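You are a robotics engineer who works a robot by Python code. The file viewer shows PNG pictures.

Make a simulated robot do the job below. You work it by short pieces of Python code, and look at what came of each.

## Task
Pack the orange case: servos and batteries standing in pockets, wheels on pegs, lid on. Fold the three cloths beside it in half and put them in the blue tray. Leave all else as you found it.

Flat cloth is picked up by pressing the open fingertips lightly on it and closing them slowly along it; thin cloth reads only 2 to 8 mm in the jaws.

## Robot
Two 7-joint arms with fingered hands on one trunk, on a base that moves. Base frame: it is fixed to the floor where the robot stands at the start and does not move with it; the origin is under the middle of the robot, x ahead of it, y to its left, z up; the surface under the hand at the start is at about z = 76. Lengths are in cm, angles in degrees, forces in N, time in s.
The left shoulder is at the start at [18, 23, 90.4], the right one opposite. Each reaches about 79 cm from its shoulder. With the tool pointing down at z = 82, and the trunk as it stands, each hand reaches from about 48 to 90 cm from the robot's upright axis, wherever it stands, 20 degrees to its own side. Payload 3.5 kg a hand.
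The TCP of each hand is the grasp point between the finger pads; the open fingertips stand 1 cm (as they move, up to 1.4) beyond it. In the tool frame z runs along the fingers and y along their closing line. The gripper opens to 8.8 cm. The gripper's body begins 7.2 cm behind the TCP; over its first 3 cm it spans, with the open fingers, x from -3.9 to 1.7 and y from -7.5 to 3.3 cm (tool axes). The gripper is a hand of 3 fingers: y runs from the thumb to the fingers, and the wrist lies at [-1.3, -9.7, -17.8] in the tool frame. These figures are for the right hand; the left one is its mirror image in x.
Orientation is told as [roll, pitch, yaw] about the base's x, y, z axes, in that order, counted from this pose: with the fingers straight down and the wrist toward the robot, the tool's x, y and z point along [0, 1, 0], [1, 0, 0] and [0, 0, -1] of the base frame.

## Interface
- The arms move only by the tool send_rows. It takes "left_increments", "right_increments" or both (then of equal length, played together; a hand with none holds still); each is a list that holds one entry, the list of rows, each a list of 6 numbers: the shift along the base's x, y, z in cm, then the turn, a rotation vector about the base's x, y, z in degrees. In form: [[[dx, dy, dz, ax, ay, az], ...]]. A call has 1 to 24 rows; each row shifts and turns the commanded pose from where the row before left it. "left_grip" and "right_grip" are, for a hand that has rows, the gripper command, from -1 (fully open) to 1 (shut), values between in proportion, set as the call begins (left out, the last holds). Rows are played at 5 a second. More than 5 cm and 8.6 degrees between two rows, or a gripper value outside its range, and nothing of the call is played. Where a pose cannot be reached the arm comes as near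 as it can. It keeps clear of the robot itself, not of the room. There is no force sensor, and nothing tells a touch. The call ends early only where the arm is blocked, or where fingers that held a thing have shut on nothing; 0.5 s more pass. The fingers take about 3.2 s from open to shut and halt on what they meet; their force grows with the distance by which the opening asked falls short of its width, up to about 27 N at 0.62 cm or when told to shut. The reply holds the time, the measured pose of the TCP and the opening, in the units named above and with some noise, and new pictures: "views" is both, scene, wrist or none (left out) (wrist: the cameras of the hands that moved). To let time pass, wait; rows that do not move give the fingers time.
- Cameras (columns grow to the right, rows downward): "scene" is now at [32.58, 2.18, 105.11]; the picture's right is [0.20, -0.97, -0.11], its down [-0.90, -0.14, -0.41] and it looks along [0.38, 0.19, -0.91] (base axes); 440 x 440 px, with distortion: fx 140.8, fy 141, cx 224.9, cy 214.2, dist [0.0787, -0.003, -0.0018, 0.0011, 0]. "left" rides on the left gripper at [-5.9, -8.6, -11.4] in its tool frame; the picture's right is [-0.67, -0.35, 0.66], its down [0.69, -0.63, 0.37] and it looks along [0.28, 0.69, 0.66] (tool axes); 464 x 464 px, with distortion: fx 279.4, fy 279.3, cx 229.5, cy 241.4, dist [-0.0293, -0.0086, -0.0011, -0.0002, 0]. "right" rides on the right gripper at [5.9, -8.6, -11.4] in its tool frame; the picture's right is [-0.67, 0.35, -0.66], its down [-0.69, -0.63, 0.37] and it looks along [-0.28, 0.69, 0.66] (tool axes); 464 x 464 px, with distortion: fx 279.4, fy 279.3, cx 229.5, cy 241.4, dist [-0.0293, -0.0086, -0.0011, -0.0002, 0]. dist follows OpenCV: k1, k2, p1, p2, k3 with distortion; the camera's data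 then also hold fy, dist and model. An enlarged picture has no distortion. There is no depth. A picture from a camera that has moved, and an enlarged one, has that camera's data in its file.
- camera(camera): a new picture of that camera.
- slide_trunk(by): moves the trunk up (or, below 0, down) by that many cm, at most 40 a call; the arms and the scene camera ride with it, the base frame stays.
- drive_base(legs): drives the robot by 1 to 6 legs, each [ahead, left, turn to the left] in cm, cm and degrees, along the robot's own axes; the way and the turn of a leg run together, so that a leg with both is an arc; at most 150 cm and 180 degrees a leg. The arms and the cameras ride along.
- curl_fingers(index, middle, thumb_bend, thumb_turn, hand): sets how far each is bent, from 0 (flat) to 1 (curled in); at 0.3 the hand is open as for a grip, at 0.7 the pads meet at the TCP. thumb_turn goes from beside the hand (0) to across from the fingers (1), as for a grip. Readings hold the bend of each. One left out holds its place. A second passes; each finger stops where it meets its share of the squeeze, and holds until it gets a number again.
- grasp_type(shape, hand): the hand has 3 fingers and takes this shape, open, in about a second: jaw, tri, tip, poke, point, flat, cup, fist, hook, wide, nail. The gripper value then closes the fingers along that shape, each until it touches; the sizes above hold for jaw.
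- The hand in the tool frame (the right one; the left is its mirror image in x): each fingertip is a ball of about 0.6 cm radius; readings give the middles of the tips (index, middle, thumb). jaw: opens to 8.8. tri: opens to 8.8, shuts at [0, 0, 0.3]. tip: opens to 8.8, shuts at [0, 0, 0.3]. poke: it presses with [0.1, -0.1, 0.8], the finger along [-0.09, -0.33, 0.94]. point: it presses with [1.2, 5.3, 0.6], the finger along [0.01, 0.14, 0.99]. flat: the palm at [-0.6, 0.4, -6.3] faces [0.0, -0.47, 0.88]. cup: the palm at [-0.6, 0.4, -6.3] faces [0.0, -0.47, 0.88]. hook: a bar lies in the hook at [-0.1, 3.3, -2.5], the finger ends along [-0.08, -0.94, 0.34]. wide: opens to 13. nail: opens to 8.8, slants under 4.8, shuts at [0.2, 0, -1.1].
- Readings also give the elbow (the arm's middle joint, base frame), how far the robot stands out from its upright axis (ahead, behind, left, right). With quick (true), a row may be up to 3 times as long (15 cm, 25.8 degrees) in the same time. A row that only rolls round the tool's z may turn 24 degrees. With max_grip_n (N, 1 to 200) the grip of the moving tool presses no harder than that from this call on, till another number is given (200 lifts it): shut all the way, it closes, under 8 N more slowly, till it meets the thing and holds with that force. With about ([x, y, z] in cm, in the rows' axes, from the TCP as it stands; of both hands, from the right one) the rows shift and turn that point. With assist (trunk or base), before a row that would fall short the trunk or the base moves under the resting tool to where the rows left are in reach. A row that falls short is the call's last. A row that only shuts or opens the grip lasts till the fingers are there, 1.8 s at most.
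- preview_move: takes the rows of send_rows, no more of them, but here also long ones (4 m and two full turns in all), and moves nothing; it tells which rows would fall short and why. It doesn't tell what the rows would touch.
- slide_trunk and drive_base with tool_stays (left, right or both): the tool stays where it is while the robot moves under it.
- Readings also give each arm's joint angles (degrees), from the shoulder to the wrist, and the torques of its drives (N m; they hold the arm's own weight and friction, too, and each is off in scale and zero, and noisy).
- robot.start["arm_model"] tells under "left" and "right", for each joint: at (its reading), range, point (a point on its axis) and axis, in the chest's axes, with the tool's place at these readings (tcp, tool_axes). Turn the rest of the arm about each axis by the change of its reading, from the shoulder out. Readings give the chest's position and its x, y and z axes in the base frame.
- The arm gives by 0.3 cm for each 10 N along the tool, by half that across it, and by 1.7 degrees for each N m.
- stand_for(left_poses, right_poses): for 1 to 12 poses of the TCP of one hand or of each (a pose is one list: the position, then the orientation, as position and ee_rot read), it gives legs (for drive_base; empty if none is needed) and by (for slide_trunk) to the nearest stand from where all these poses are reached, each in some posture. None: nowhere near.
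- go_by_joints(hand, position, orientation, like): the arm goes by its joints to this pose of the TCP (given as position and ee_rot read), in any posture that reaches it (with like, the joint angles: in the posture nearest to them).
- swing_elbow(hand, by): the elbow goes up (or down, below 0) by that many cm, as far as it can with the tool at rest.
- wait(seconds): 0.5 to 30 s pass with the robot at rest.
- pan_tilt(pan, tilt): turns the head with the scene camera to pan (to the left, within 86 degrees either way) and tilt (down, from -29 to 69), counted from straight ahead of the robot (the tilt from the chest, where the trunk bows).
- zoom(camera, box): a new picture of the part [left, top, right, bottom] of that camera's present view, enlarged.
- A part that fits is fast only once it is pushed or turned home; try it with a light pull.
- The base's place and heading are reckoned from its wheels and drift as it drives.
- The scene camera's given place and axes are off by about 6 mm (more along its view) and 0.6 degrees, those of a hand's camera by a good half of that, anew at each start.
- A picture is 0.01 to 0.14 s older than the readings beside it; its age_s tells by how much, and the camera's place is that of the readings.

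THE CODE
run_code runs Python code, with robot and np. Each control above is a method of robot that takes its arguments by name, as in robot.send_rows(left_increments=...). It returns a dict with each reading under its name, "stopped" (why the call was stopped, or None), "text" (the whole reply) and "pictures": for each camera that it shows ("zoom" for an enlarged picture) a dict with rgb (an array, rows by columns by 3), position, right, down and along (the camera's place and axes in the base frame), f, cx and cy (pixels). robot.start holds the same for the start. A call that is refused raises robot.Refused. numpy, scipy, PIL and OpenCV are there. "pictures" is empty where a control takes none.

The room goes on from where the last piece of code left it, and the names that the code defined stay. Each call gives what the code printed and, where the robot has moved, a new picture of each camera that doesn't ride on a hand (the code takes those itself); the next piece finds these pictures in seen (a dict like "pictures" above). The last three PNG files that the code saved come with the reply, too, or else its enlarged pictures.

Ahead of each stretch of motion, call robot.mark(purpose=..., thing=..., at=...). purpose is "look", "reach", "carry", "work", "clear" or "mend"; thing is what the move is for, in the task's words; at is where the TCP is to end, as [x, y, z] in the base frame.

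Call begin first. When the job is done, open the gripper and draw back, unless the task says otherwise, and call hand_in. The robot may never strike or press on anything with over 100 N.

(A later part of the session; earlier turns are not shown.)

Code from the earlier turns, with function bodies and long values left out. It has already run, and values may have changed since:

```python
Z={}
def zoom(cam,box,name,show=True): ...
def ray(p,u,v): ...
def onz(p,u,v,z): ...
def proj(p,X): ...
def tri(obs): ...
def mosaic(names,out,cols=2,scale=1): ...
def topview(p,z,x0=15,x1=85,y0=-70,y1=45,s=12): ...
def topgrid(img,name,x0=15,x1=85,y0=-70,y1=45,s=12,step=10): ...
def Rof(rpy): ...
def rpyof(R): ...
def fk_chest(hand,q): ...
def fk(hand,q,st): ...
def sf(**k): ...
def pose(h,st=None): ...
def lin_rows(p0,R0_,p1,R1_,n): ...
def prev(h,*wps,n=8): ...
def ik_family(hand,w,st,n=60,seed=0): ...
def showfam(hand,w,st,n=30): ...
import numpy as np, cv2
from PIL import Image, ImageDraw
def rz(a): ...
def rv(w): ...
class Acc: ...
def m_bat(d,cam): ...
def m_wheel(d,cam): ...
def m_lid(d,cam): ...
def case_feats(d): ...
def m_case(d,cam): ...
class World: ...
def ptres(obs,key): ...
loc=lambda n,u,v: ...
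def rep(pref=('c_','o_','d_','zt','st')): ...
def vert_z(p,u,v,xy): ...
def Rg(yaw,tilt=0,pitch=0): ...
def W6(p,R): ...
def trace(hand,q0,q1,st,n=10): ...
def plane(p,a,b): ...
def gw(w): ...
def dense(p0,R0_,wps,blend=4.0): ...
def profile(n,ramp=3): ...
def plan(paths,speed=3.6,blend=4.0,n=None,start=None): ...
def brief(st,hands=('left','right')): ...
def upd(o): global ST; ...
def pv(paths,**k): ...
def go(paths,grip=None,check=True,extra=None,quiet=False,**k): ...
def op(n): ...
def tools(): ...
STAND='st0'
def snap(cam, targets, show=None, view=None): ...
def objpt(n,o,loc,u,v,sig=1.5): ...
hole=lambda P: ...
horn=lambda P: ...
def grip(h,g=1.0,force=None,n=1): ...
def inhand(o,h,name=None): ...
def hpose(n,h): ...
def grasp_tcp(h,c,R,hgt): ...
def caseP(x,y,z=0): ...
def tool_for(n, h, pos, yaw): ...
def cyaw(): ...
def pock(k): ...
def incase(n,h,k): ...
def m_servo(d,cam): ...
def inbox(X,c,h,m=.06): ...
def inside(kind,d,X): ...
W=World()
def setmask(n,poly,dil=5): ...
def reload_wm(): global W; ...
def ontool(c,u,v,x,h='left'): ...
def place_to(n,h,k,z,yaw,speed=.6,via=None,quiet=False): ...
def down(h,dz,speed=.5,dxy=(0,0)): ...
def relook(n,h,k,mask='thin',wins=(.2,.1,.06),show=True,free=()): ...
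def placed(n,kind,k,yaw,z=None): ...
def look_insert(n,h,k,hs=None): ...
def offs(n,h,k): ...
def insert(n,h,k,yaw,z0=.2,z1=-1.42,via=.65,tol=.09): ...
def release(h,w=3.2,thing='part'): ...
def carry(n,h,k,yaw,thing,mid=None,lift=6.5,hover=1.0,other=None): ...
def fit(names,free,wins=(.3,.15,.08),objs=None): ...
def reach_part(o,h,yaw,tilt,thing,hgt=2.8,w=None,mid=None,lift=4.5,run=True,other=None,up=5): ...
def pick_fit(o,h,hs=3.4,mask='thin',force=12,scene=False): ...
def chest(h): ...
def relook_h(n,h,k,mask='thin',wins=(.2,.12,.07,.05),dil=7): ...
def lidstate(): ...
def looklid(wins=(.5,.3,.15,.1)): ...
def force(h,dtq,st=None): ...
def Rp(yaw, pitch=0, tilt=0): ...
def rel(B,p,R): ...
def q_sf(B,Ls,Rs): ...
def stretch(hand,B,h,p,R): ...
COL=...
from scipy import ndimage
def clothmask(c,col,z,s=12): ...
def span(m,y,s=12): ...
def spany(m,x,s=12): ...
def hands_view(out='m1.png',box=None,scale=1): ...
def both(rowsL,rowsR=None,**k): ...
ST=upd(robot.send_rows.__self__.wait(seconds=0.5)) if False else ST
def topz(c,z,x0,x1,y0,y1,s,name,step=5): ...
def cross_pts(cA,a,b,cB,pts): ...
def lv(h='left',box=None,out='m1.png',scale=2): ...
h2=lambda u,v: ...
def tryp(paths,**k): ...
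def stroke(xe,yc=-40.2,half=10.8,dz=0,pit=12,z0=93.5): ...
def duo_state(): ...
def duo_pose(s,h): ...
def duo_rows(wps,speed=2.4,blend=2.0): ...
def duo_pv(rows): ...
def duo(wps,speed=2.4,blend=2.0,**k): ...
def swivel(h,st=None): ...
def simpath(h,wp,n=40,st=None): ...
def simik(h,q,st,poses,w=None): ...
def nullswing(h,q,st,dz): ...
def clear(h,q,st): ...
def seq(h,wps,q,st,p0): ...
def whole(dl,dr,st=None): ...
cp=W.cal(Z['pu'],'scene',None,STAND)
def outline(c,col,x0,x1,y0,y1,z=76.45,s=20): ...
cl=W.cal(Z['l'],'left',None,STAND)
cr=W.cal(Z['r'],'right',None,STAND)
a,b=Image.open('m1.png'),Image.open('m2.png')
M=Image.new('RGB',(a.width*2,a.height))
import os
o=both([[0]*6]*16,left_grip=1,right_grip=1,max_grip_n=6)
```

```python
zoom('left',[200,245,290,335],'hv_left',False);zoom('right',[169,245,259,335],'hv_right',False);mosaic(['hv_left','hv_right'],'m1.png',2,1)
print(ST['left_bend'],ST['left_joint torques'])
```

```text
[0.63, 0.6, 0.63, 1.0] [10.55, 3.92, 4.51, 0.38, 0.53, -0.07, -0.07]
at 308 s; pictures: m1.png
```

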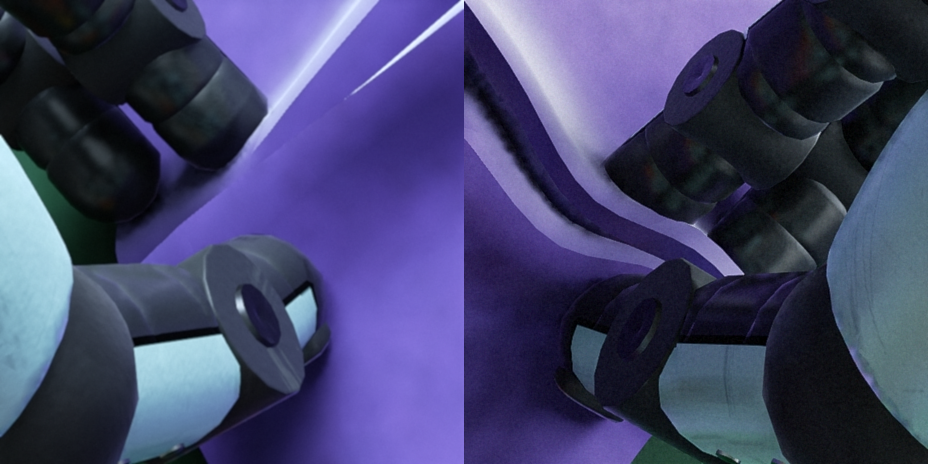

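```python
o=upd(robot.send_rows(left_increments=[[[0,0,.1,0,0,0]]+[[0]*6]*6]))
print(brief(o),o['left_fingertips'],o['left_bend'])
zoom('left',[200,245,290,335],'hv_left',False);zoom('right',[169,245,259,335],'hv_right',False);mosaic(['hv_left','hv_right'],'m1.png',2,1)
```

```text
t=309.4 stopped=None
 left p=[64.52, 0.94, 77.25] r=[-0.2, 0.2, -3.8] w=1.63 q=[94, 69, -74, 106, 78, -88, 108] el=[46.0, 30.1, 98.3]
 right p=[63.23, -21.46, 77.31] r=[0.0, 0.1, -3.7] w=0.38 q=[108, 34, -82, 71, 82, -68, 73] el=[29.6, -38.2, 98.1] [[-0.53, 1.29, 0.32], [0.89, 1.6, 0.24], [-0.05, -0.82, 0.11]] [0.65, 0.62, 0.64, 1.0]
at 309 s; pictures: scene, m1.png
```

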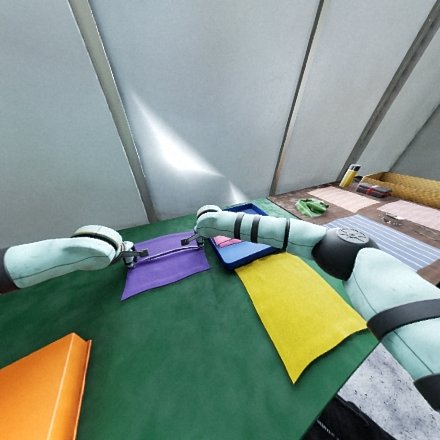

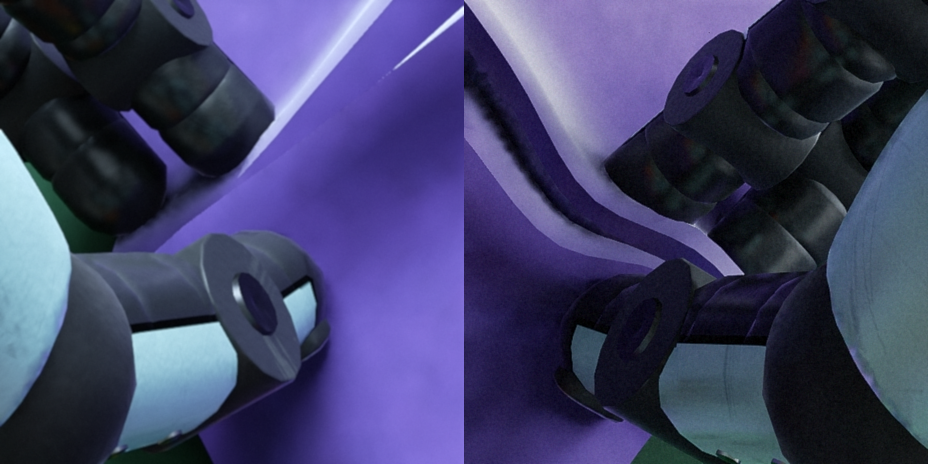

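```python
zoom('scene',[116,240,152,276],'pl',False);mosaic(['pl'],'a.png',1,2)
cl=W.cal(Z['hv_left'],'left',None,STAND);cp=W.cal(Z['pl'],'scene',None,STAND)
p,R=pose('left')
for t in ST['left_fingertips']: print(p+R@t,proj(cl,p+R@t),proj(cp,p+R@t)*2)
for uv in [(115,248),(245,165),(392,68)]:
    print(uv,[(z,np.round(onz(cl,*uv,z),1).tolist(),np.round(proj(cp,onz(cl,*uv,z))[0]*2).tolist()) for z in (76.5,77.2,78)])
```

```text
[65.77  0.32 76.93] [[214.23 120.83]] [[465.53 511.46]]
[66.17  1.72 77.  ] [[113.83 181.8 ]] [[349.56 521.9 ]]
[63.7   0.94 77.14] [[248.41 294.93]] [[410.3  631.41]]
(115, 248) [(76.5, [65.9, 2.4, 76.5], [307.0, 576.0]), (77.2, [65.3, 2.0, 77.2], [321.0, 566.0]), (78, [64.6, 1.6, 78.0], [338.0, 554.0])]
(245, 165) [(76.5, [65.4, 0.5, 76.5], [463.0, 556.0]), (77.2, [64.8, 0.2, 77.2], [471.0, 547.0]), (78, [64.2, -0.1, 78.0], [479.0, 536.0])]
(392, 68) [(76.5, [64.9, -1.5, 76.5], [622.0, 534.0]), (77.2, [64.3, -1.6, 77.2], [622.0, 525.0]), (78, [63.7, -1.8, 78.0], [622.0, 516.0])]
at 309 s; pictures: a.png
```

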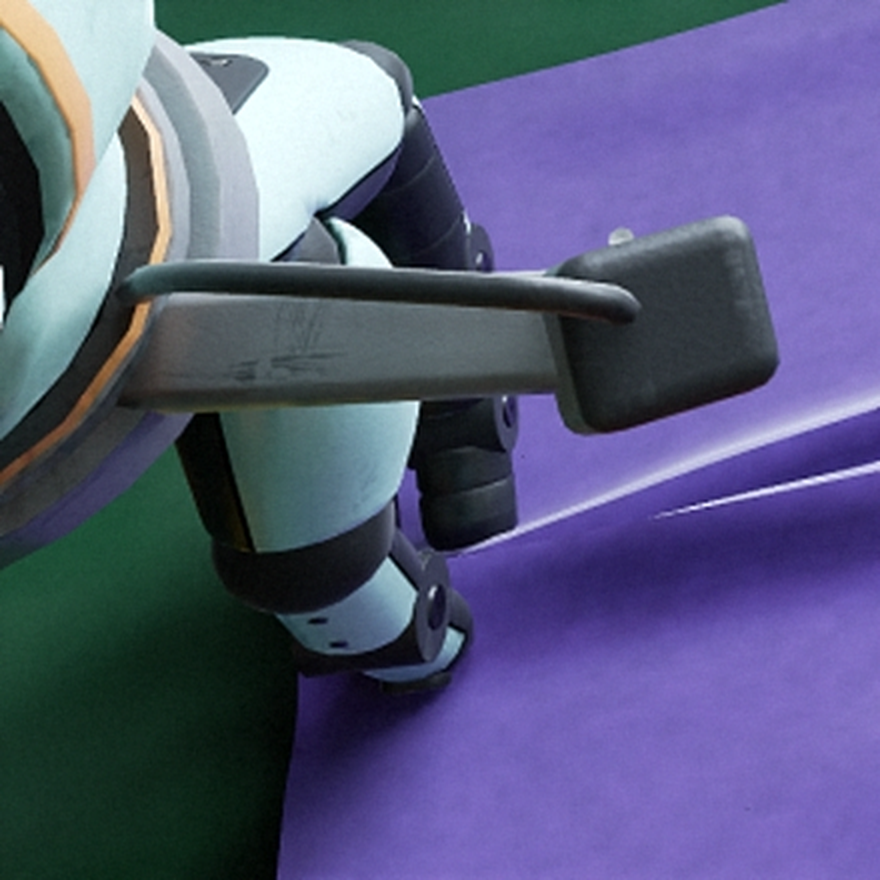

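```python
robot.mark(purpose='mend',thing='purple cloth',at=[64.5,0.95,79.5])
zr=[0,0,.2,.3,.5,.7,.8,.8,.6,.3];zl=[0,0,0,0,.1,.3,.5,.7,.6,.3]
o=both([[0,0,z,0,0,0] for z in zl],[[0,0.02,z,0,0,0] for z in zr],left_grip=gw(4.0))
print(o['left_fingertips'],o['right_fingertips'])
hands_view(box=[130,180,350,400])
zoom('scene',[110,205,225,320],'pu',False);mosaic(['pu'],'a.png',1,2)
```

```text
t=312.3 stopped=None
 left p=[64.5, 0.95, 79.63] r=[-0.1, 0.3, -3.9] w=3.82 q=[97, 70, -73, 107, 82, -91, 108] el=[45.9, 30.3, 99.4]
 right p=[63.18, -21.28, 81.25] r=[-0.1, 0.2, -3.8] w=0.36 q=[112, 35, -80, 72, 87, -72, 73] el=[29.5, -38.3, 100.2]
[[-0.46, 2.64, 0.22], [0.9, 2.53, 0.3], [0.01, -2.57, 0.25]] [[0.5, 0.23, 0.27], [-0.9, 0.19, 0.29], [0.04, -1.43, 0.25]]
at 312 s; pictures: scene, m1.png, a.png
```

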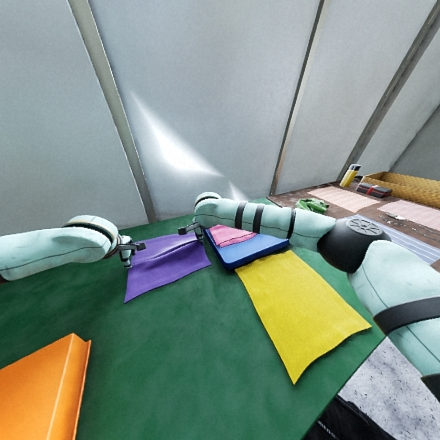

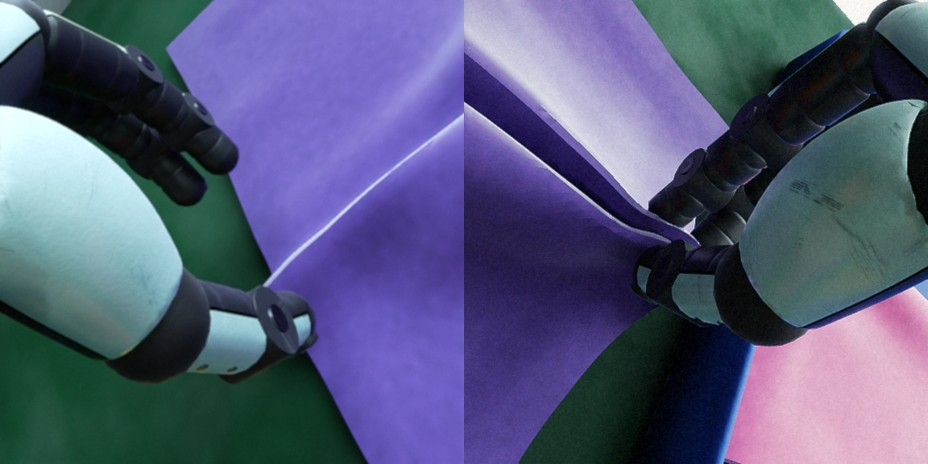

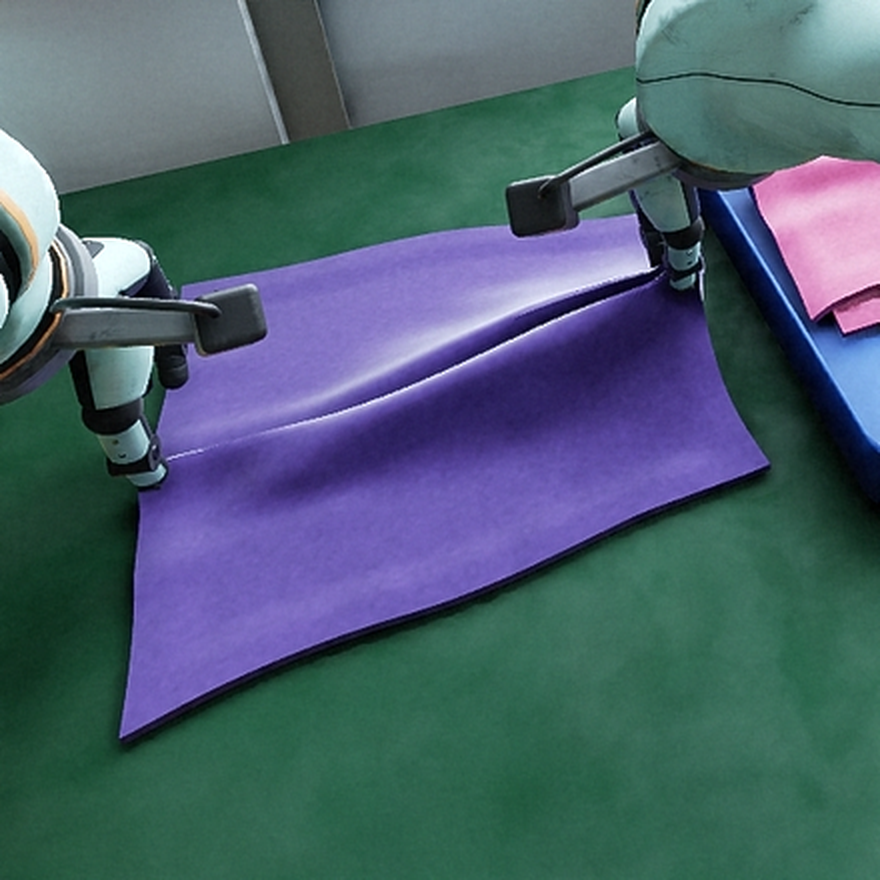

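```python
cp=W.cal(Z['pu'],'scene',None,STAND);cl=W.cal(Z['hv_left'],'left',None,STAND)
print('FL',onz(cp,*h2(181,286),76.45),onz(cl,167,48,76.45),'NL',onz(cp,*h2(119,739),76.45),'NR',onz(cp,*h2(770,464),76.45))
print('ridge end',tri([(cp,*h2(166,459)),(cl,268,281)]))
zoom('left',[170,180,400,459],'l',False);cl2=W.cal(Z['l'],'left',None,STAND)
topz(cl2,76.45,54,78,-10,6,36,'a.png',step=2)
zoom('left',[225,285,305,365],'l2',False);mosaic(['l2'],'m1.png',1,2)
```

```text
FL [76.42  0.66 76.45] [76.37  0.56 76.45] NL [52.82  2.71 76.45] NR [ 53.51 -22.27  76.45]
ridge end (array([63.05,  0.91, 78.77]), [0.27, 0.27])
at 312 s; pictures: a.png, m1.png
```

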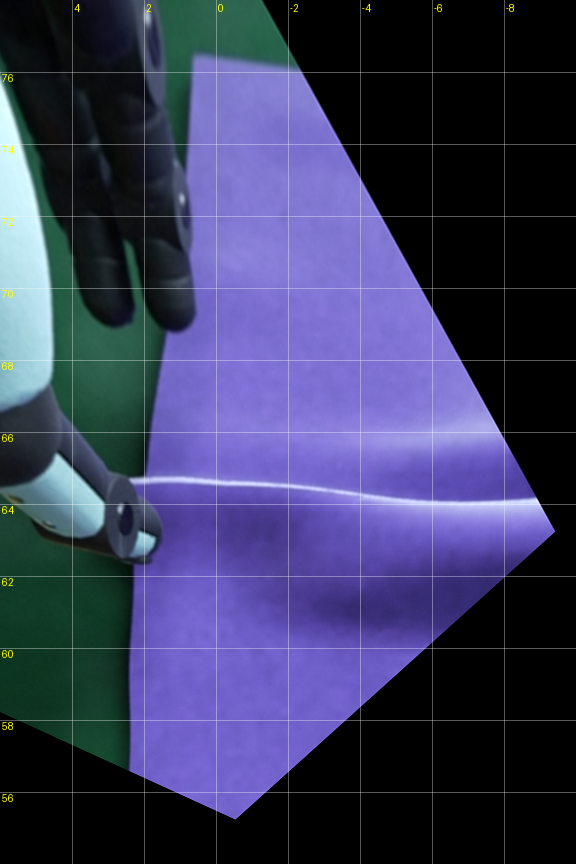

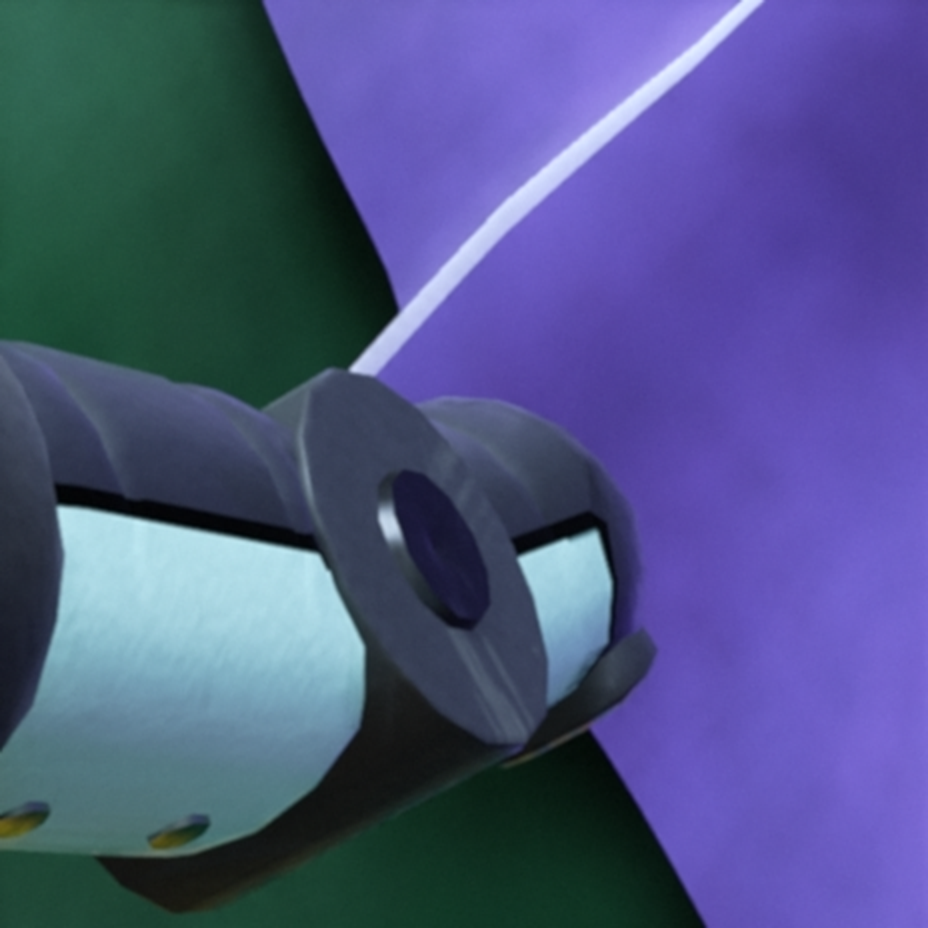

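```python
robot.mark(purpose='mend',thing='purple cloth',at=[64.6,0.55,77])
o=go({'left':[([64.6,0.55,77.02],Rp(-6))]},speed=1.1)
o=upd(robot.send_rows(left_increments=[[[0]*6]*15],left_grip=1,max_grip_n=6))
print(brief(o,['left']),o['left_fingertips'],o['left_bend'])
hands_view(box=[130,180,350,400])
zoom('scene',[110,205,225,320],'pu',False);mosaic(['pu'],'a.png',1,2)
zoom('left',[200,245,290,335],'l2',False);mosaic(['l2'],'m2.png',1,1)
```

```text
t=313.6 stopped=None
 left p=[64.59, 0.6, 77.24] r=[0.1, -0.1, -5.8] w=3.84 q=[94, 69, -73, 106, 78, -88, 106] el=[46.0, 30.1, 98.1]
  err left [-0.01  0.05  0.22] [ 0.09 -0.11  0.2 ]
t=318.5 stopped=None
 left p=[64.68, 0.48, 77.31] r=[0.1, -0.3, -5.9] w=0.14 q=[94, 69, -73, 106, 78, -88, 106] el=[46.1, 30.0, 98.1] [[-0.5, 0.43, 0.28], [1.02, 0.1, 0.41], [-0.05, -1.32, 0.25]] [0.71, 0.71, 0.64, 1.0]
at 319 s; pictures: scene, m1.png, a.png, m2.png
```

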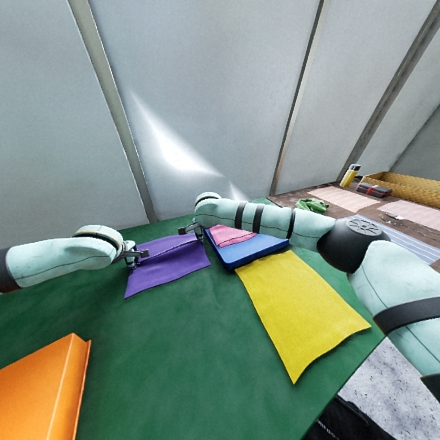

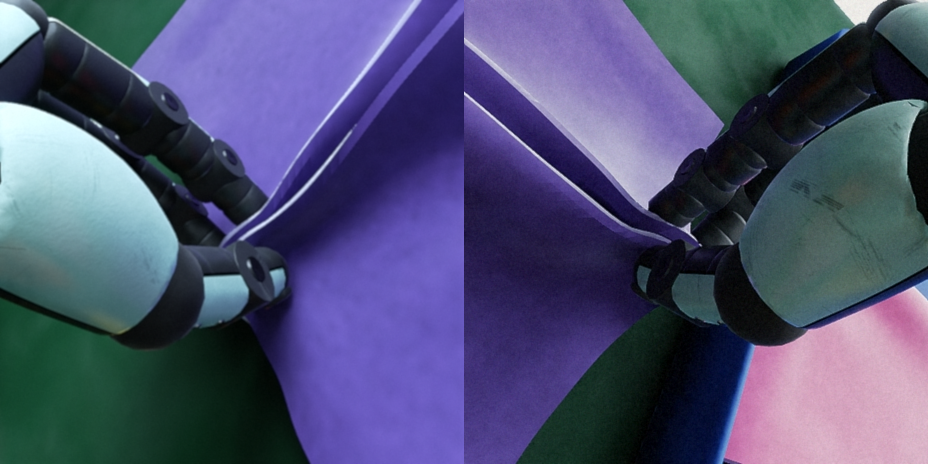

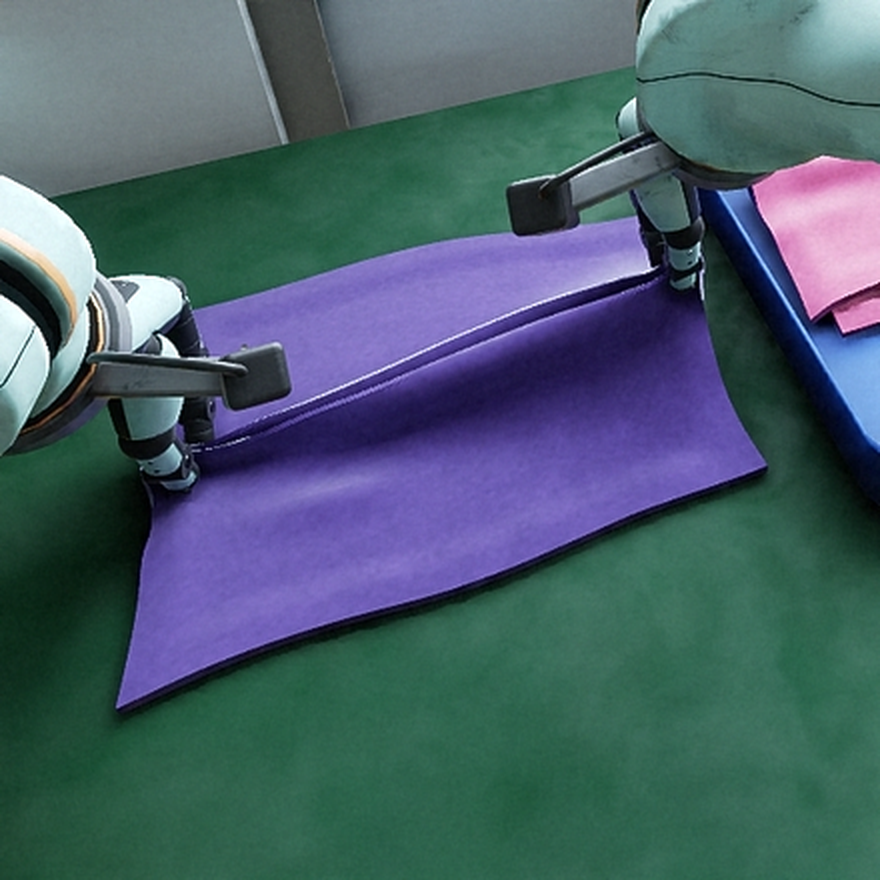

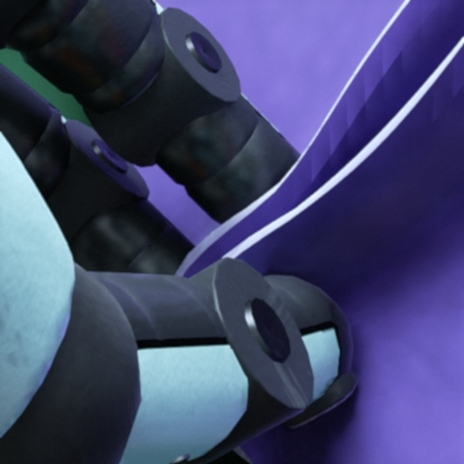

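```python
cp=W.cal(Z['pu'],'scene',None,STAND);cl=W.cal(Z['hv_left'],'left',None,STAND)
print('NL',onz(cp,*h2(116,711),76.45),'far edge',onz(cp,*h2(197,308),76.45),'FL~',onz(cl,134,69,76.45))
robot.mark(purpose='work',thing='purple cloth',at=[63.1,-21.1,86.5])
zl=[.2,.3,.5,.7,.9,1.1,1.2,1.3,1.3,1.2,.8];zr=[0,0,0,0,0,.2,.7,1.1,1.3,1.2,.8]
o=both([[0,-0.02,z,0,0,0] for z in zl],[[0,0.01,z,0,0,0] for z in zr])
print(o['left_fingertips'],o['right_fingertips'])
hands_view(box=[130,150,430,450])
zoom('scene',[110,195,225,310],'pu',False);mosaic(['pu'],'a.png',1,2)
```

```text
NL [53.94  2.83 76.45] far edge [74.41 -0.04 76.45] FL~ [74.18  0.62 76.45]
t=321.2 stopped=None
 left p=[64.56, 0.35, 86.5] r=[0.1, -0.1, -5.8] w=0.1 q=[104, 72, -70, 106, 92, -97, 104] el=[45.7, 30.0, 102.3]
 right p=[63.21, -21.21, 86.5] r=[0.0, 0.3, -3.7] w=0.36 q=[116, 36, -78, 71, 93, -77, 72] el=[29.3, -38.0, 102.7]
[[-0.5, 0.43, 0.28], [0.96, 0.12, 0.47], [-0.01, -1.41, 0.29]] [[0.5, 0.23, 0.27], [-0.9, 0.19, 0.29], [0.04, -1.43, 0.25]]
at 321 s; pictures: scene, m1.png, a.png
```

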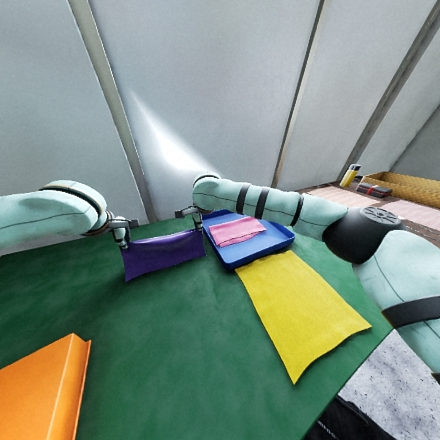

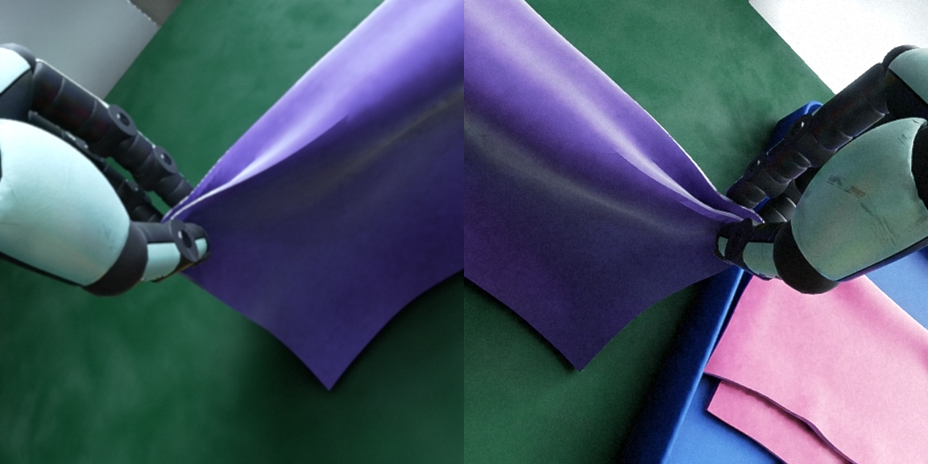

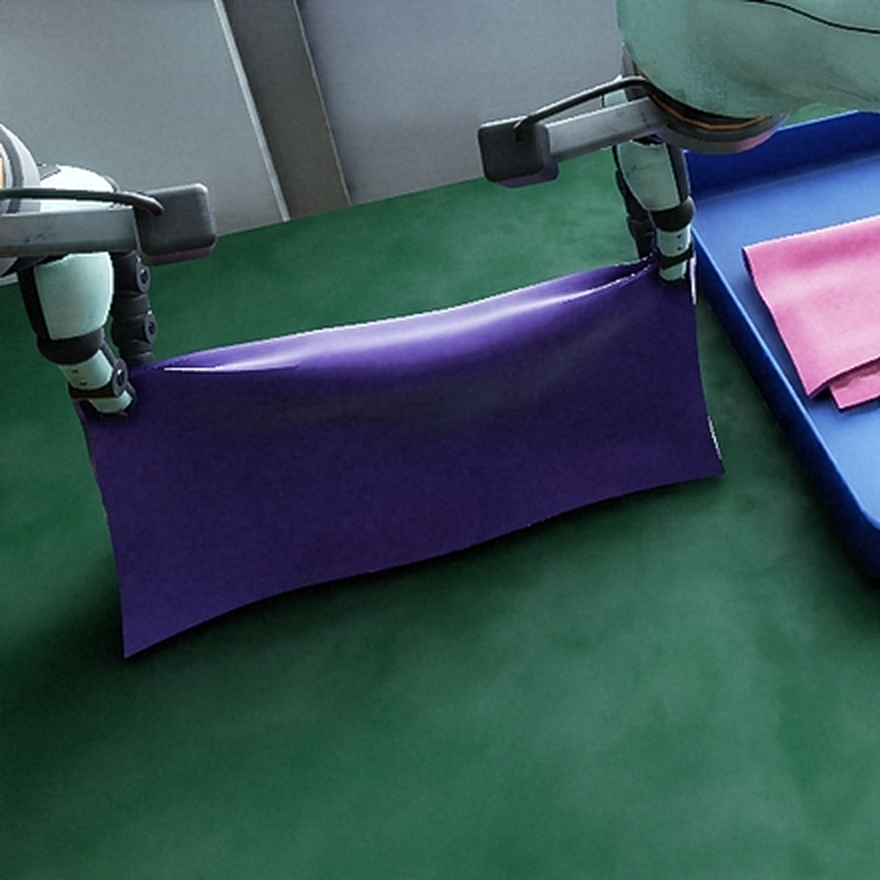

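```python
print(duo_state())
def lay(xe,ze,pit,zt0,yc=-40.4,half=10.85):
    return [(xe-13.3,yc,zt0+5.5,0,half,0),(xe-12,yc,zt0,0,half,pit*.15),(xe-8.5,yc,zt0-3.4,0,half,pit*.4),(xe-4.5,yc,ze+1.8,0,half,pit*.7),(xe,yc,ze,0,half+.05,pit)]
for pit in (8,12,15,18):
    wps=[(63,-12,94,-3,10.8,0)]+lay(66.3,79.9,pit,88.3)
    rows,Q=duo_rows(wps,2.4,1.5);print(pit,len(rows['left']),duo_pv(rows)[:200])
```

```text
[ 63.89 -10.43  86.5   -3.58  10.8   -0.1 ]
8 28 every row is in reach
12 28 every row is in reach
15 28 every row is in reach
18 28 every row is in reach
at 321 s; pictures: scene
```

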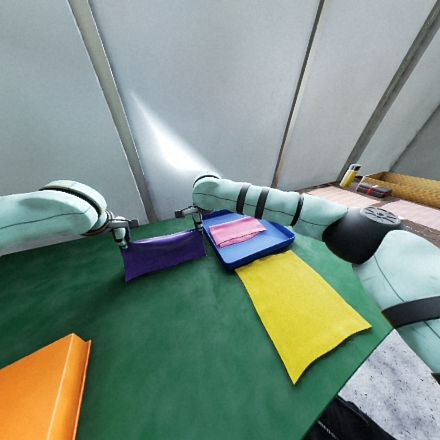

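```python
robot.mark(purpose='carry',thing='purple cloth',at=[66.3,-51.3,79.9])
wps=[(63.5,-11,94,-3,10.8,0)]+lay(66.3,79.9,10,88.3)
sp=2.4
while len(duo_rows(wps,sp,1.5)[0]['left'])>24: sp+=.05
print(sp)
o=duo(wps,sp,1.5)
print(o['left_fingertips'],o['right_fingertips'])
hands_view(box=[100,100,459,459])
zoom('scene',[195,185,295,285],'tr',False);mosaic(['tr'],'a.png',1,2)
```

```text
2.8499999999999983
t=327.2 stopped=None
 left p=[66.48, -29.91, 79.84] r=[0.1, -9.9, -0.5] w=0.12 q=[116, 3, -85, 25, 77, -80, 99] el=[38.9, -3.5, 97.3]
 right p=[66.26, -51.28, 79.83] r=[-0.1, -10.2, -0.3] w=0.36 q=[97, 46, -59, 37, 102, -51, 1] el=[25.3, -44.7, 95.2]
[[-0.5, 0.43, 0.28], [0.96, 0.12, 0.47], [0.05, -1.33, 0.19]] [[0.49, 0.31, 0.39], [-0.9, 0.19, 0.29], [0.04, -1.43, 0.25]]
at 327 s; pictures: scene, m1.png, a.png
```

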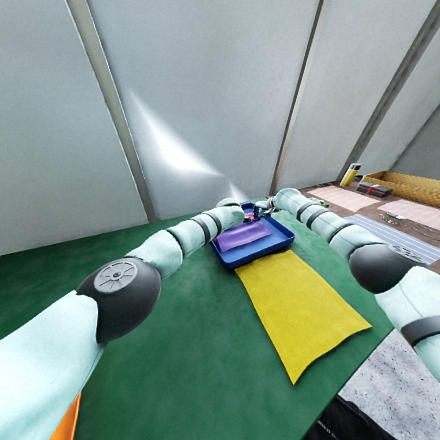

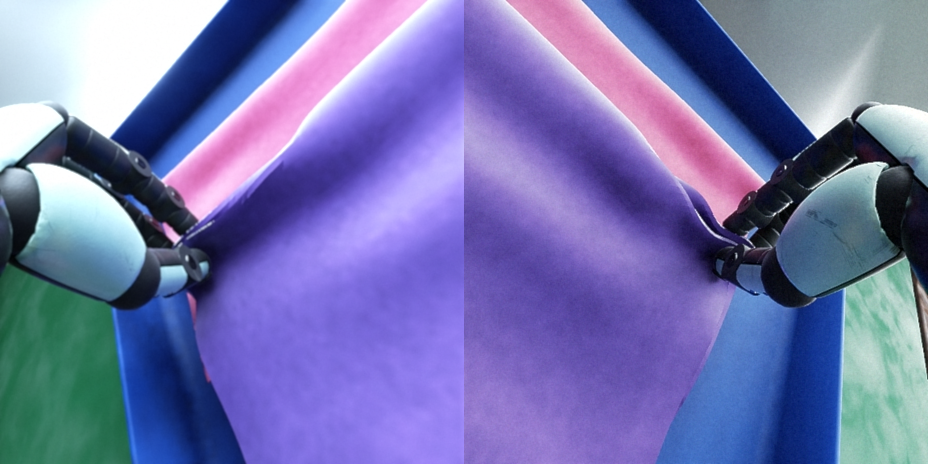

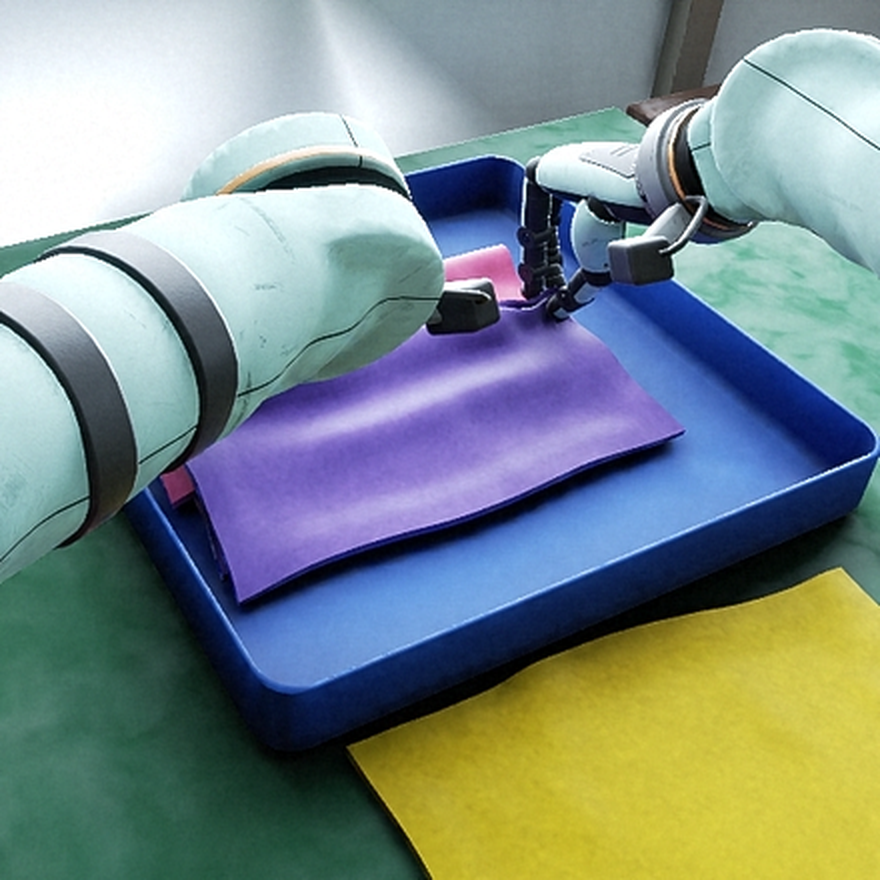

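```python
zoom('scene',[208,228,245,265],'t1',False);zoom('scene',[243,210,280,247],'t2',False);mosaic(['t1','t2'],'m1.png',2,1)
ct=W.cal(Z['tr'],'scene',None,STAND);topz(ct,77.0,48,72,-58,-24,26,'a.png',step=2)
```

```text
at 327 s; pictures: m1.png, a.png
```

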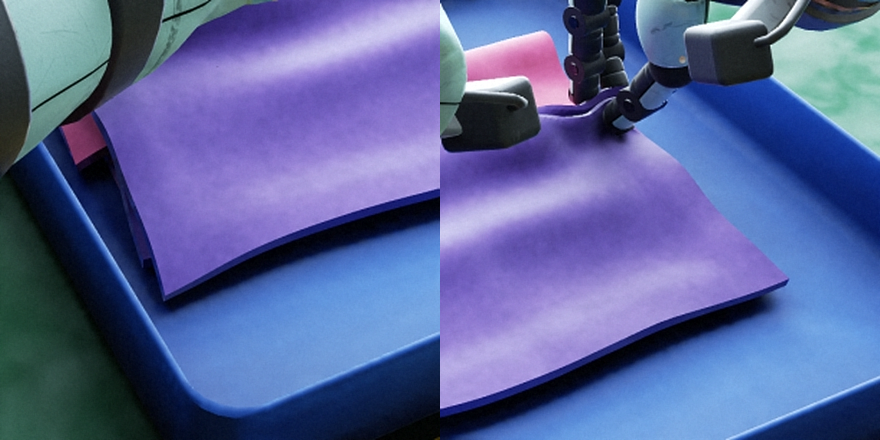

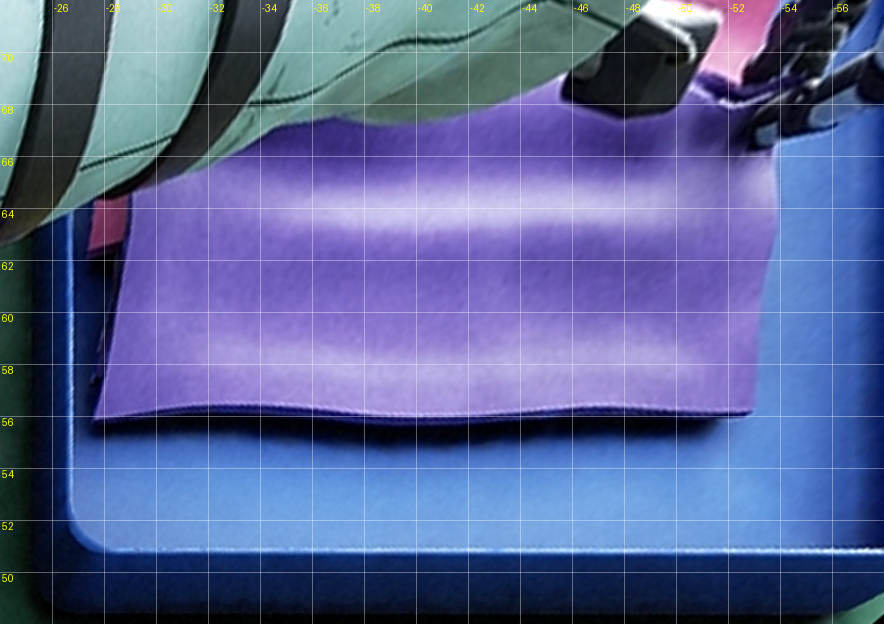

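```python
zoom('left',[170,180,340,350],'l',False);zoom('right',[119,180,289,350],'r',False);zoom('left',[190,290,359,459],'l2',False);zoom('right',[100,290,269,459],'r2',False)
mosaic(['l','r','l2','r2'],'m1.png',2,1)
cl=W.cal(Z['l'],'left',None,STAND);cr=W.cal(Z['r'],'right',None,STAND);c2=W.cal(Z['t2'],'scene',None,STAND);c1=W.cal(Z['t1'],'scene',None,STAND)
hl=W.cal(Z['hv_left'],'left',None,STAND);hr=W.cal(Z['hv_right'],'right',None,STAND)
print('pink crease R',onz(c2,548-440,32,78.6),onz(hr,762-464,182,78.6),' L',onz(hl,165,178,78.2))
print('pink corner L',tri([(c1,76,166),(hl,207,381)]))
print('purple bottom corner L',onz(c1,142,266,76.6),'top',onz(c1,163,298,77.0))
```

```text
pink crease R [ 71.96 -53.15  78.6 ] [ 72.06 -51.74  78.6 ]  L [ 72.94 -29.68  78.2 ]
pink corner L (array([ 62.2 , -27.32,  77.16]), [0.06, 0.06])
purple bottom corner L [ 57.58 -27.66  76.6 ] top [ 55.79 -27.52  77.  ]
at 327 s; pictures: m1.png
```

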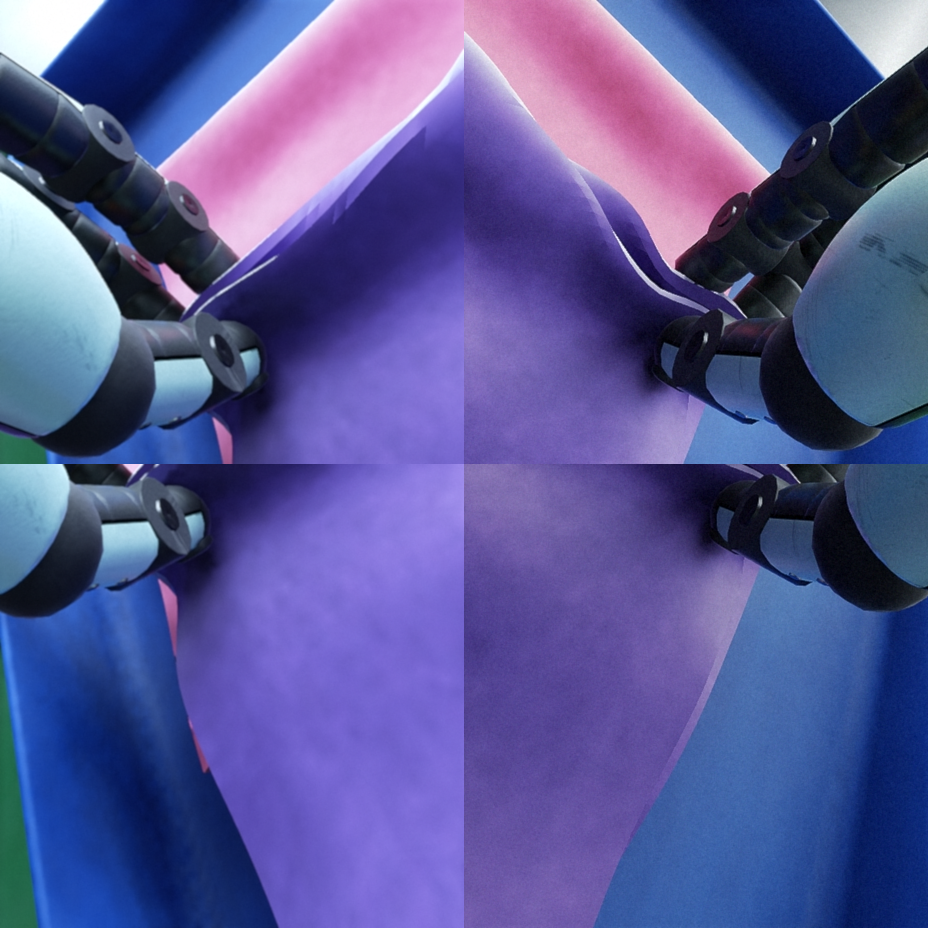

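```python
robot.mark(purpose='clear',thing='purple cloth',at=[63.5,-51.3,86])
g=gw(4.45)
o=both([[0,0,0,0,0,0]]*5+[[0,0,.15,0,0,0],[0,0,.3,0,0,0],[0,0,.5,0,0,0],[-.15,0,.8,0,0,0],[-.4,0,1.2,0,0,0],[-.7,0,1.4,0,0,0],[-.8,0,1.2,0,0,0],[-.6,0,.6,0,0,0]],left_grip=g,right_grip=g)
hands_view(box=[100,100,459,459])
zoom('scene',[195,185,295,285],'tr',False);mosaic(['tr'],'a.png',1,2)
zoom('scene',[225,235,385,395],'ye',False);cy=W.cal(Z['ye'],'scene',None,STAND)
outline(cy,'yellow',17,49,-58,-22);topz(cy,76.45,17,52,-58,-22,24,'m2.png',step=2)
```

```text
t=331.8 stopped=None
 left p=[63.68, -29.58, 86.03] r=[0.1, -10.0, -0.5] w=4.44 q=[122, 12, -84, 44, 84, -94, 111] el=[41.3, -0.7, 101.7]
 right p=[63.67, -51.29, 86.05] r=[0.0, -10.1, -0.2] w=4.42 q=[100, 56, -63, 52, 103, -57, 12] el=[22.1, -48.11, 98.6]
{'NL': (np.float64(23.1), np.float64(-26.25)), 'NR': (np.float64(21.4), np.float64(-51.25)), 'FR': (np.float64(46.5), np.float64(-53.2)), 'FL': (np.float64(48.1), np.float64(-28.5))}
left mid 35.6 [np.float64(-27.2), np.float64(-27.5), np.float64(-28.0)] right mid 33.95 [np.float64(-52.4), np.float64(-52.85), np.float64(-53.1)]
at 332 s; pictures: scene, m1.png, a.png, m2.png
```

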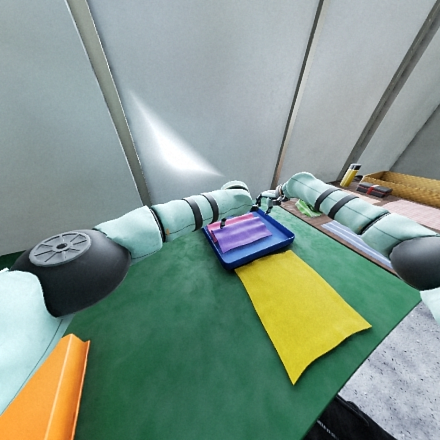

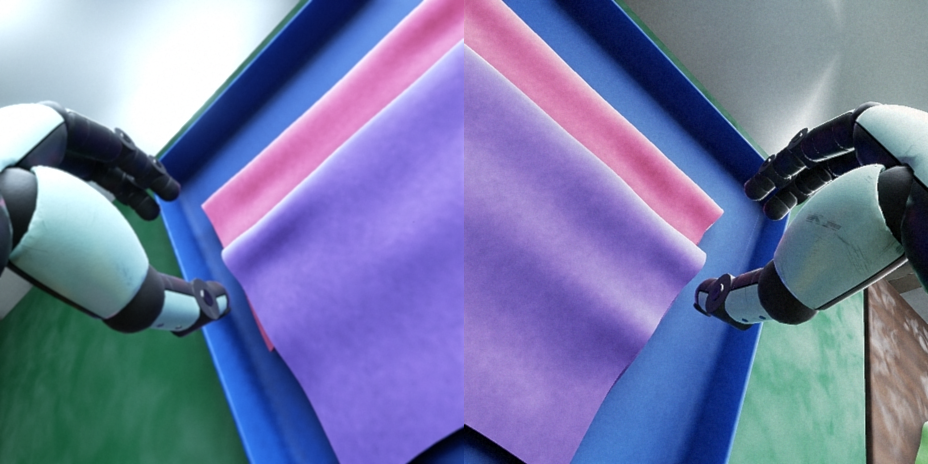

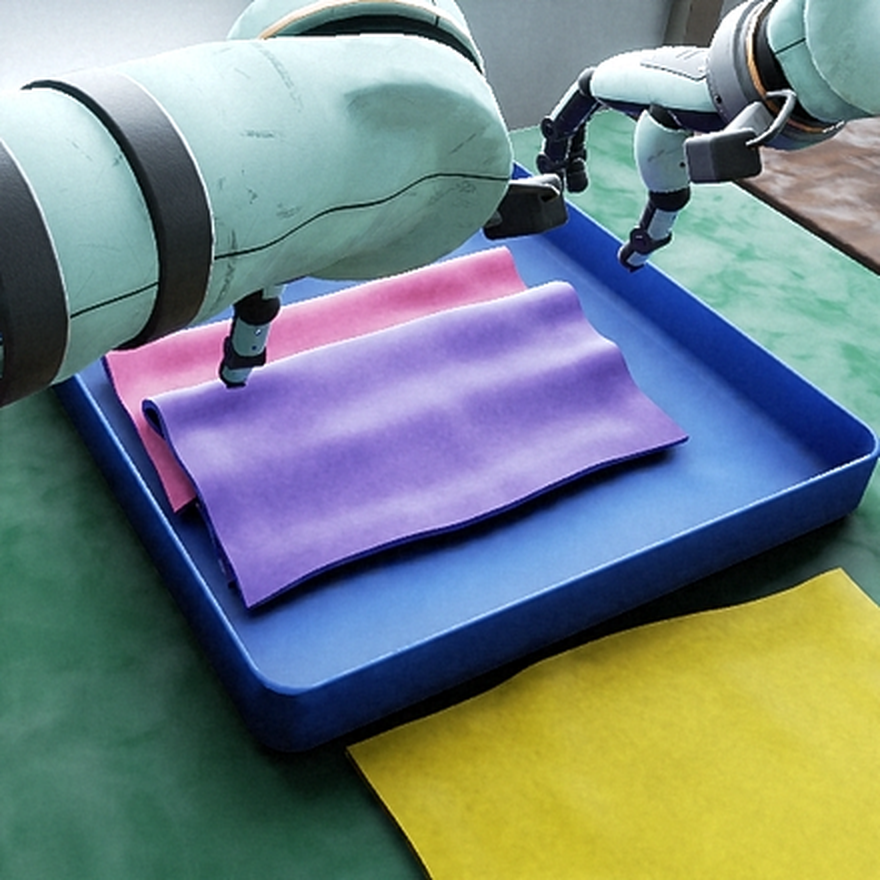

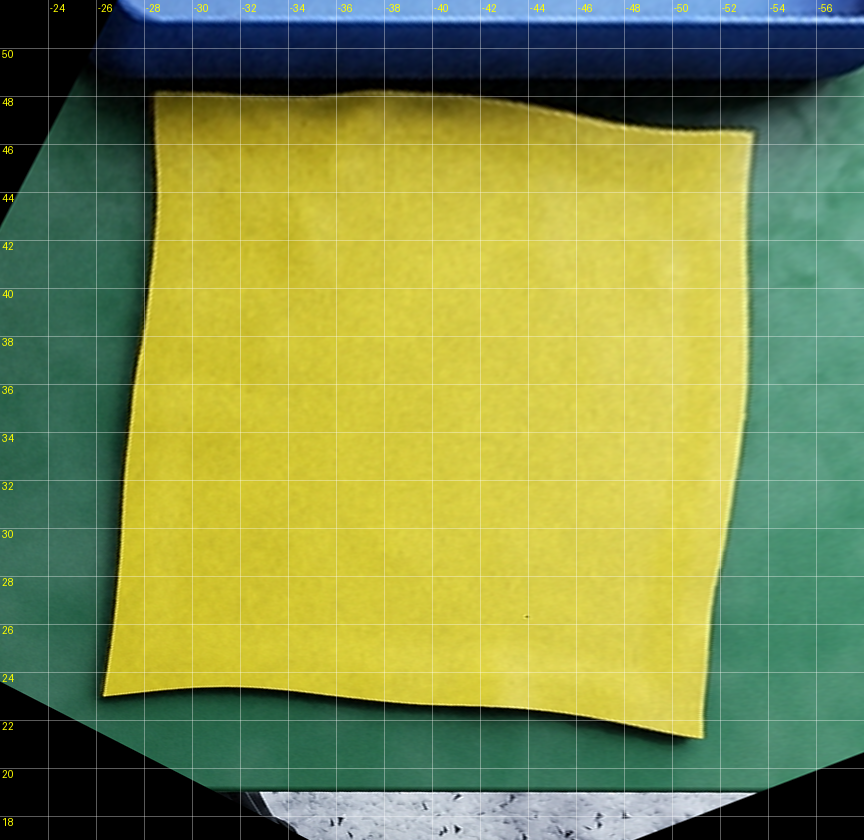

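```python
zoom('right',[100,250,240,390],'r',False);zoom('left',[215,290,355,430],'l',False);zoom('scene',[208,222,245,259],'t1',False);zoom('scene',[243,206,280,243],'t2',False)
mosaic(['l','r','t1','t2'],'m1.png',2,1)
cl=W.cal(Z['l'],'left',None,STAND);cr=W.cal(Z['r'],'right',None,STAND);c2=W.cal(Z['t2'],'scene',None,STAND);c1=W.cal(Z['t1'],'scene',None,STAND)
hl=W.cal(Z['hv_left'],'left',None,STAND);hr=W.cal(Z['hv_right'],'right',None,STAND);ct=W.cal(Z['tr'],'scene',None,STAND)
print('hump R',tri([(ct,*h2(614,345)),(hr,653-464,335)]),'crease R',tri([(ct,*h2(570,283)),(hr,704-464,257)]),'crease L',tri([(ct,*h2(143,405)),(hl,222,257)]))
print('pink crease R',tri([(ct,*h2(505,247)),(hr,723-464,212)]),'L',tri([(ct,*h2(105,355)),(hl,202,206)]))
```

```text
hump R (array([ 61.47, -52.42,  78.87]), [0.05, 0.05]) crease R (array([ 65.9 , -52.51,  80.24]), [0.22, 0.22]) crease L (array([ 67.28, -28.05,  78.93]), [0.0, 0.0])
pink crease R (array([ 71.85, -52.95,  78.73]), [0.02, 0.02]) L (array([ 72.81, -28.19,  78.15]), [0.13, 0.13])
at 332 s; pictures: m1.png
```

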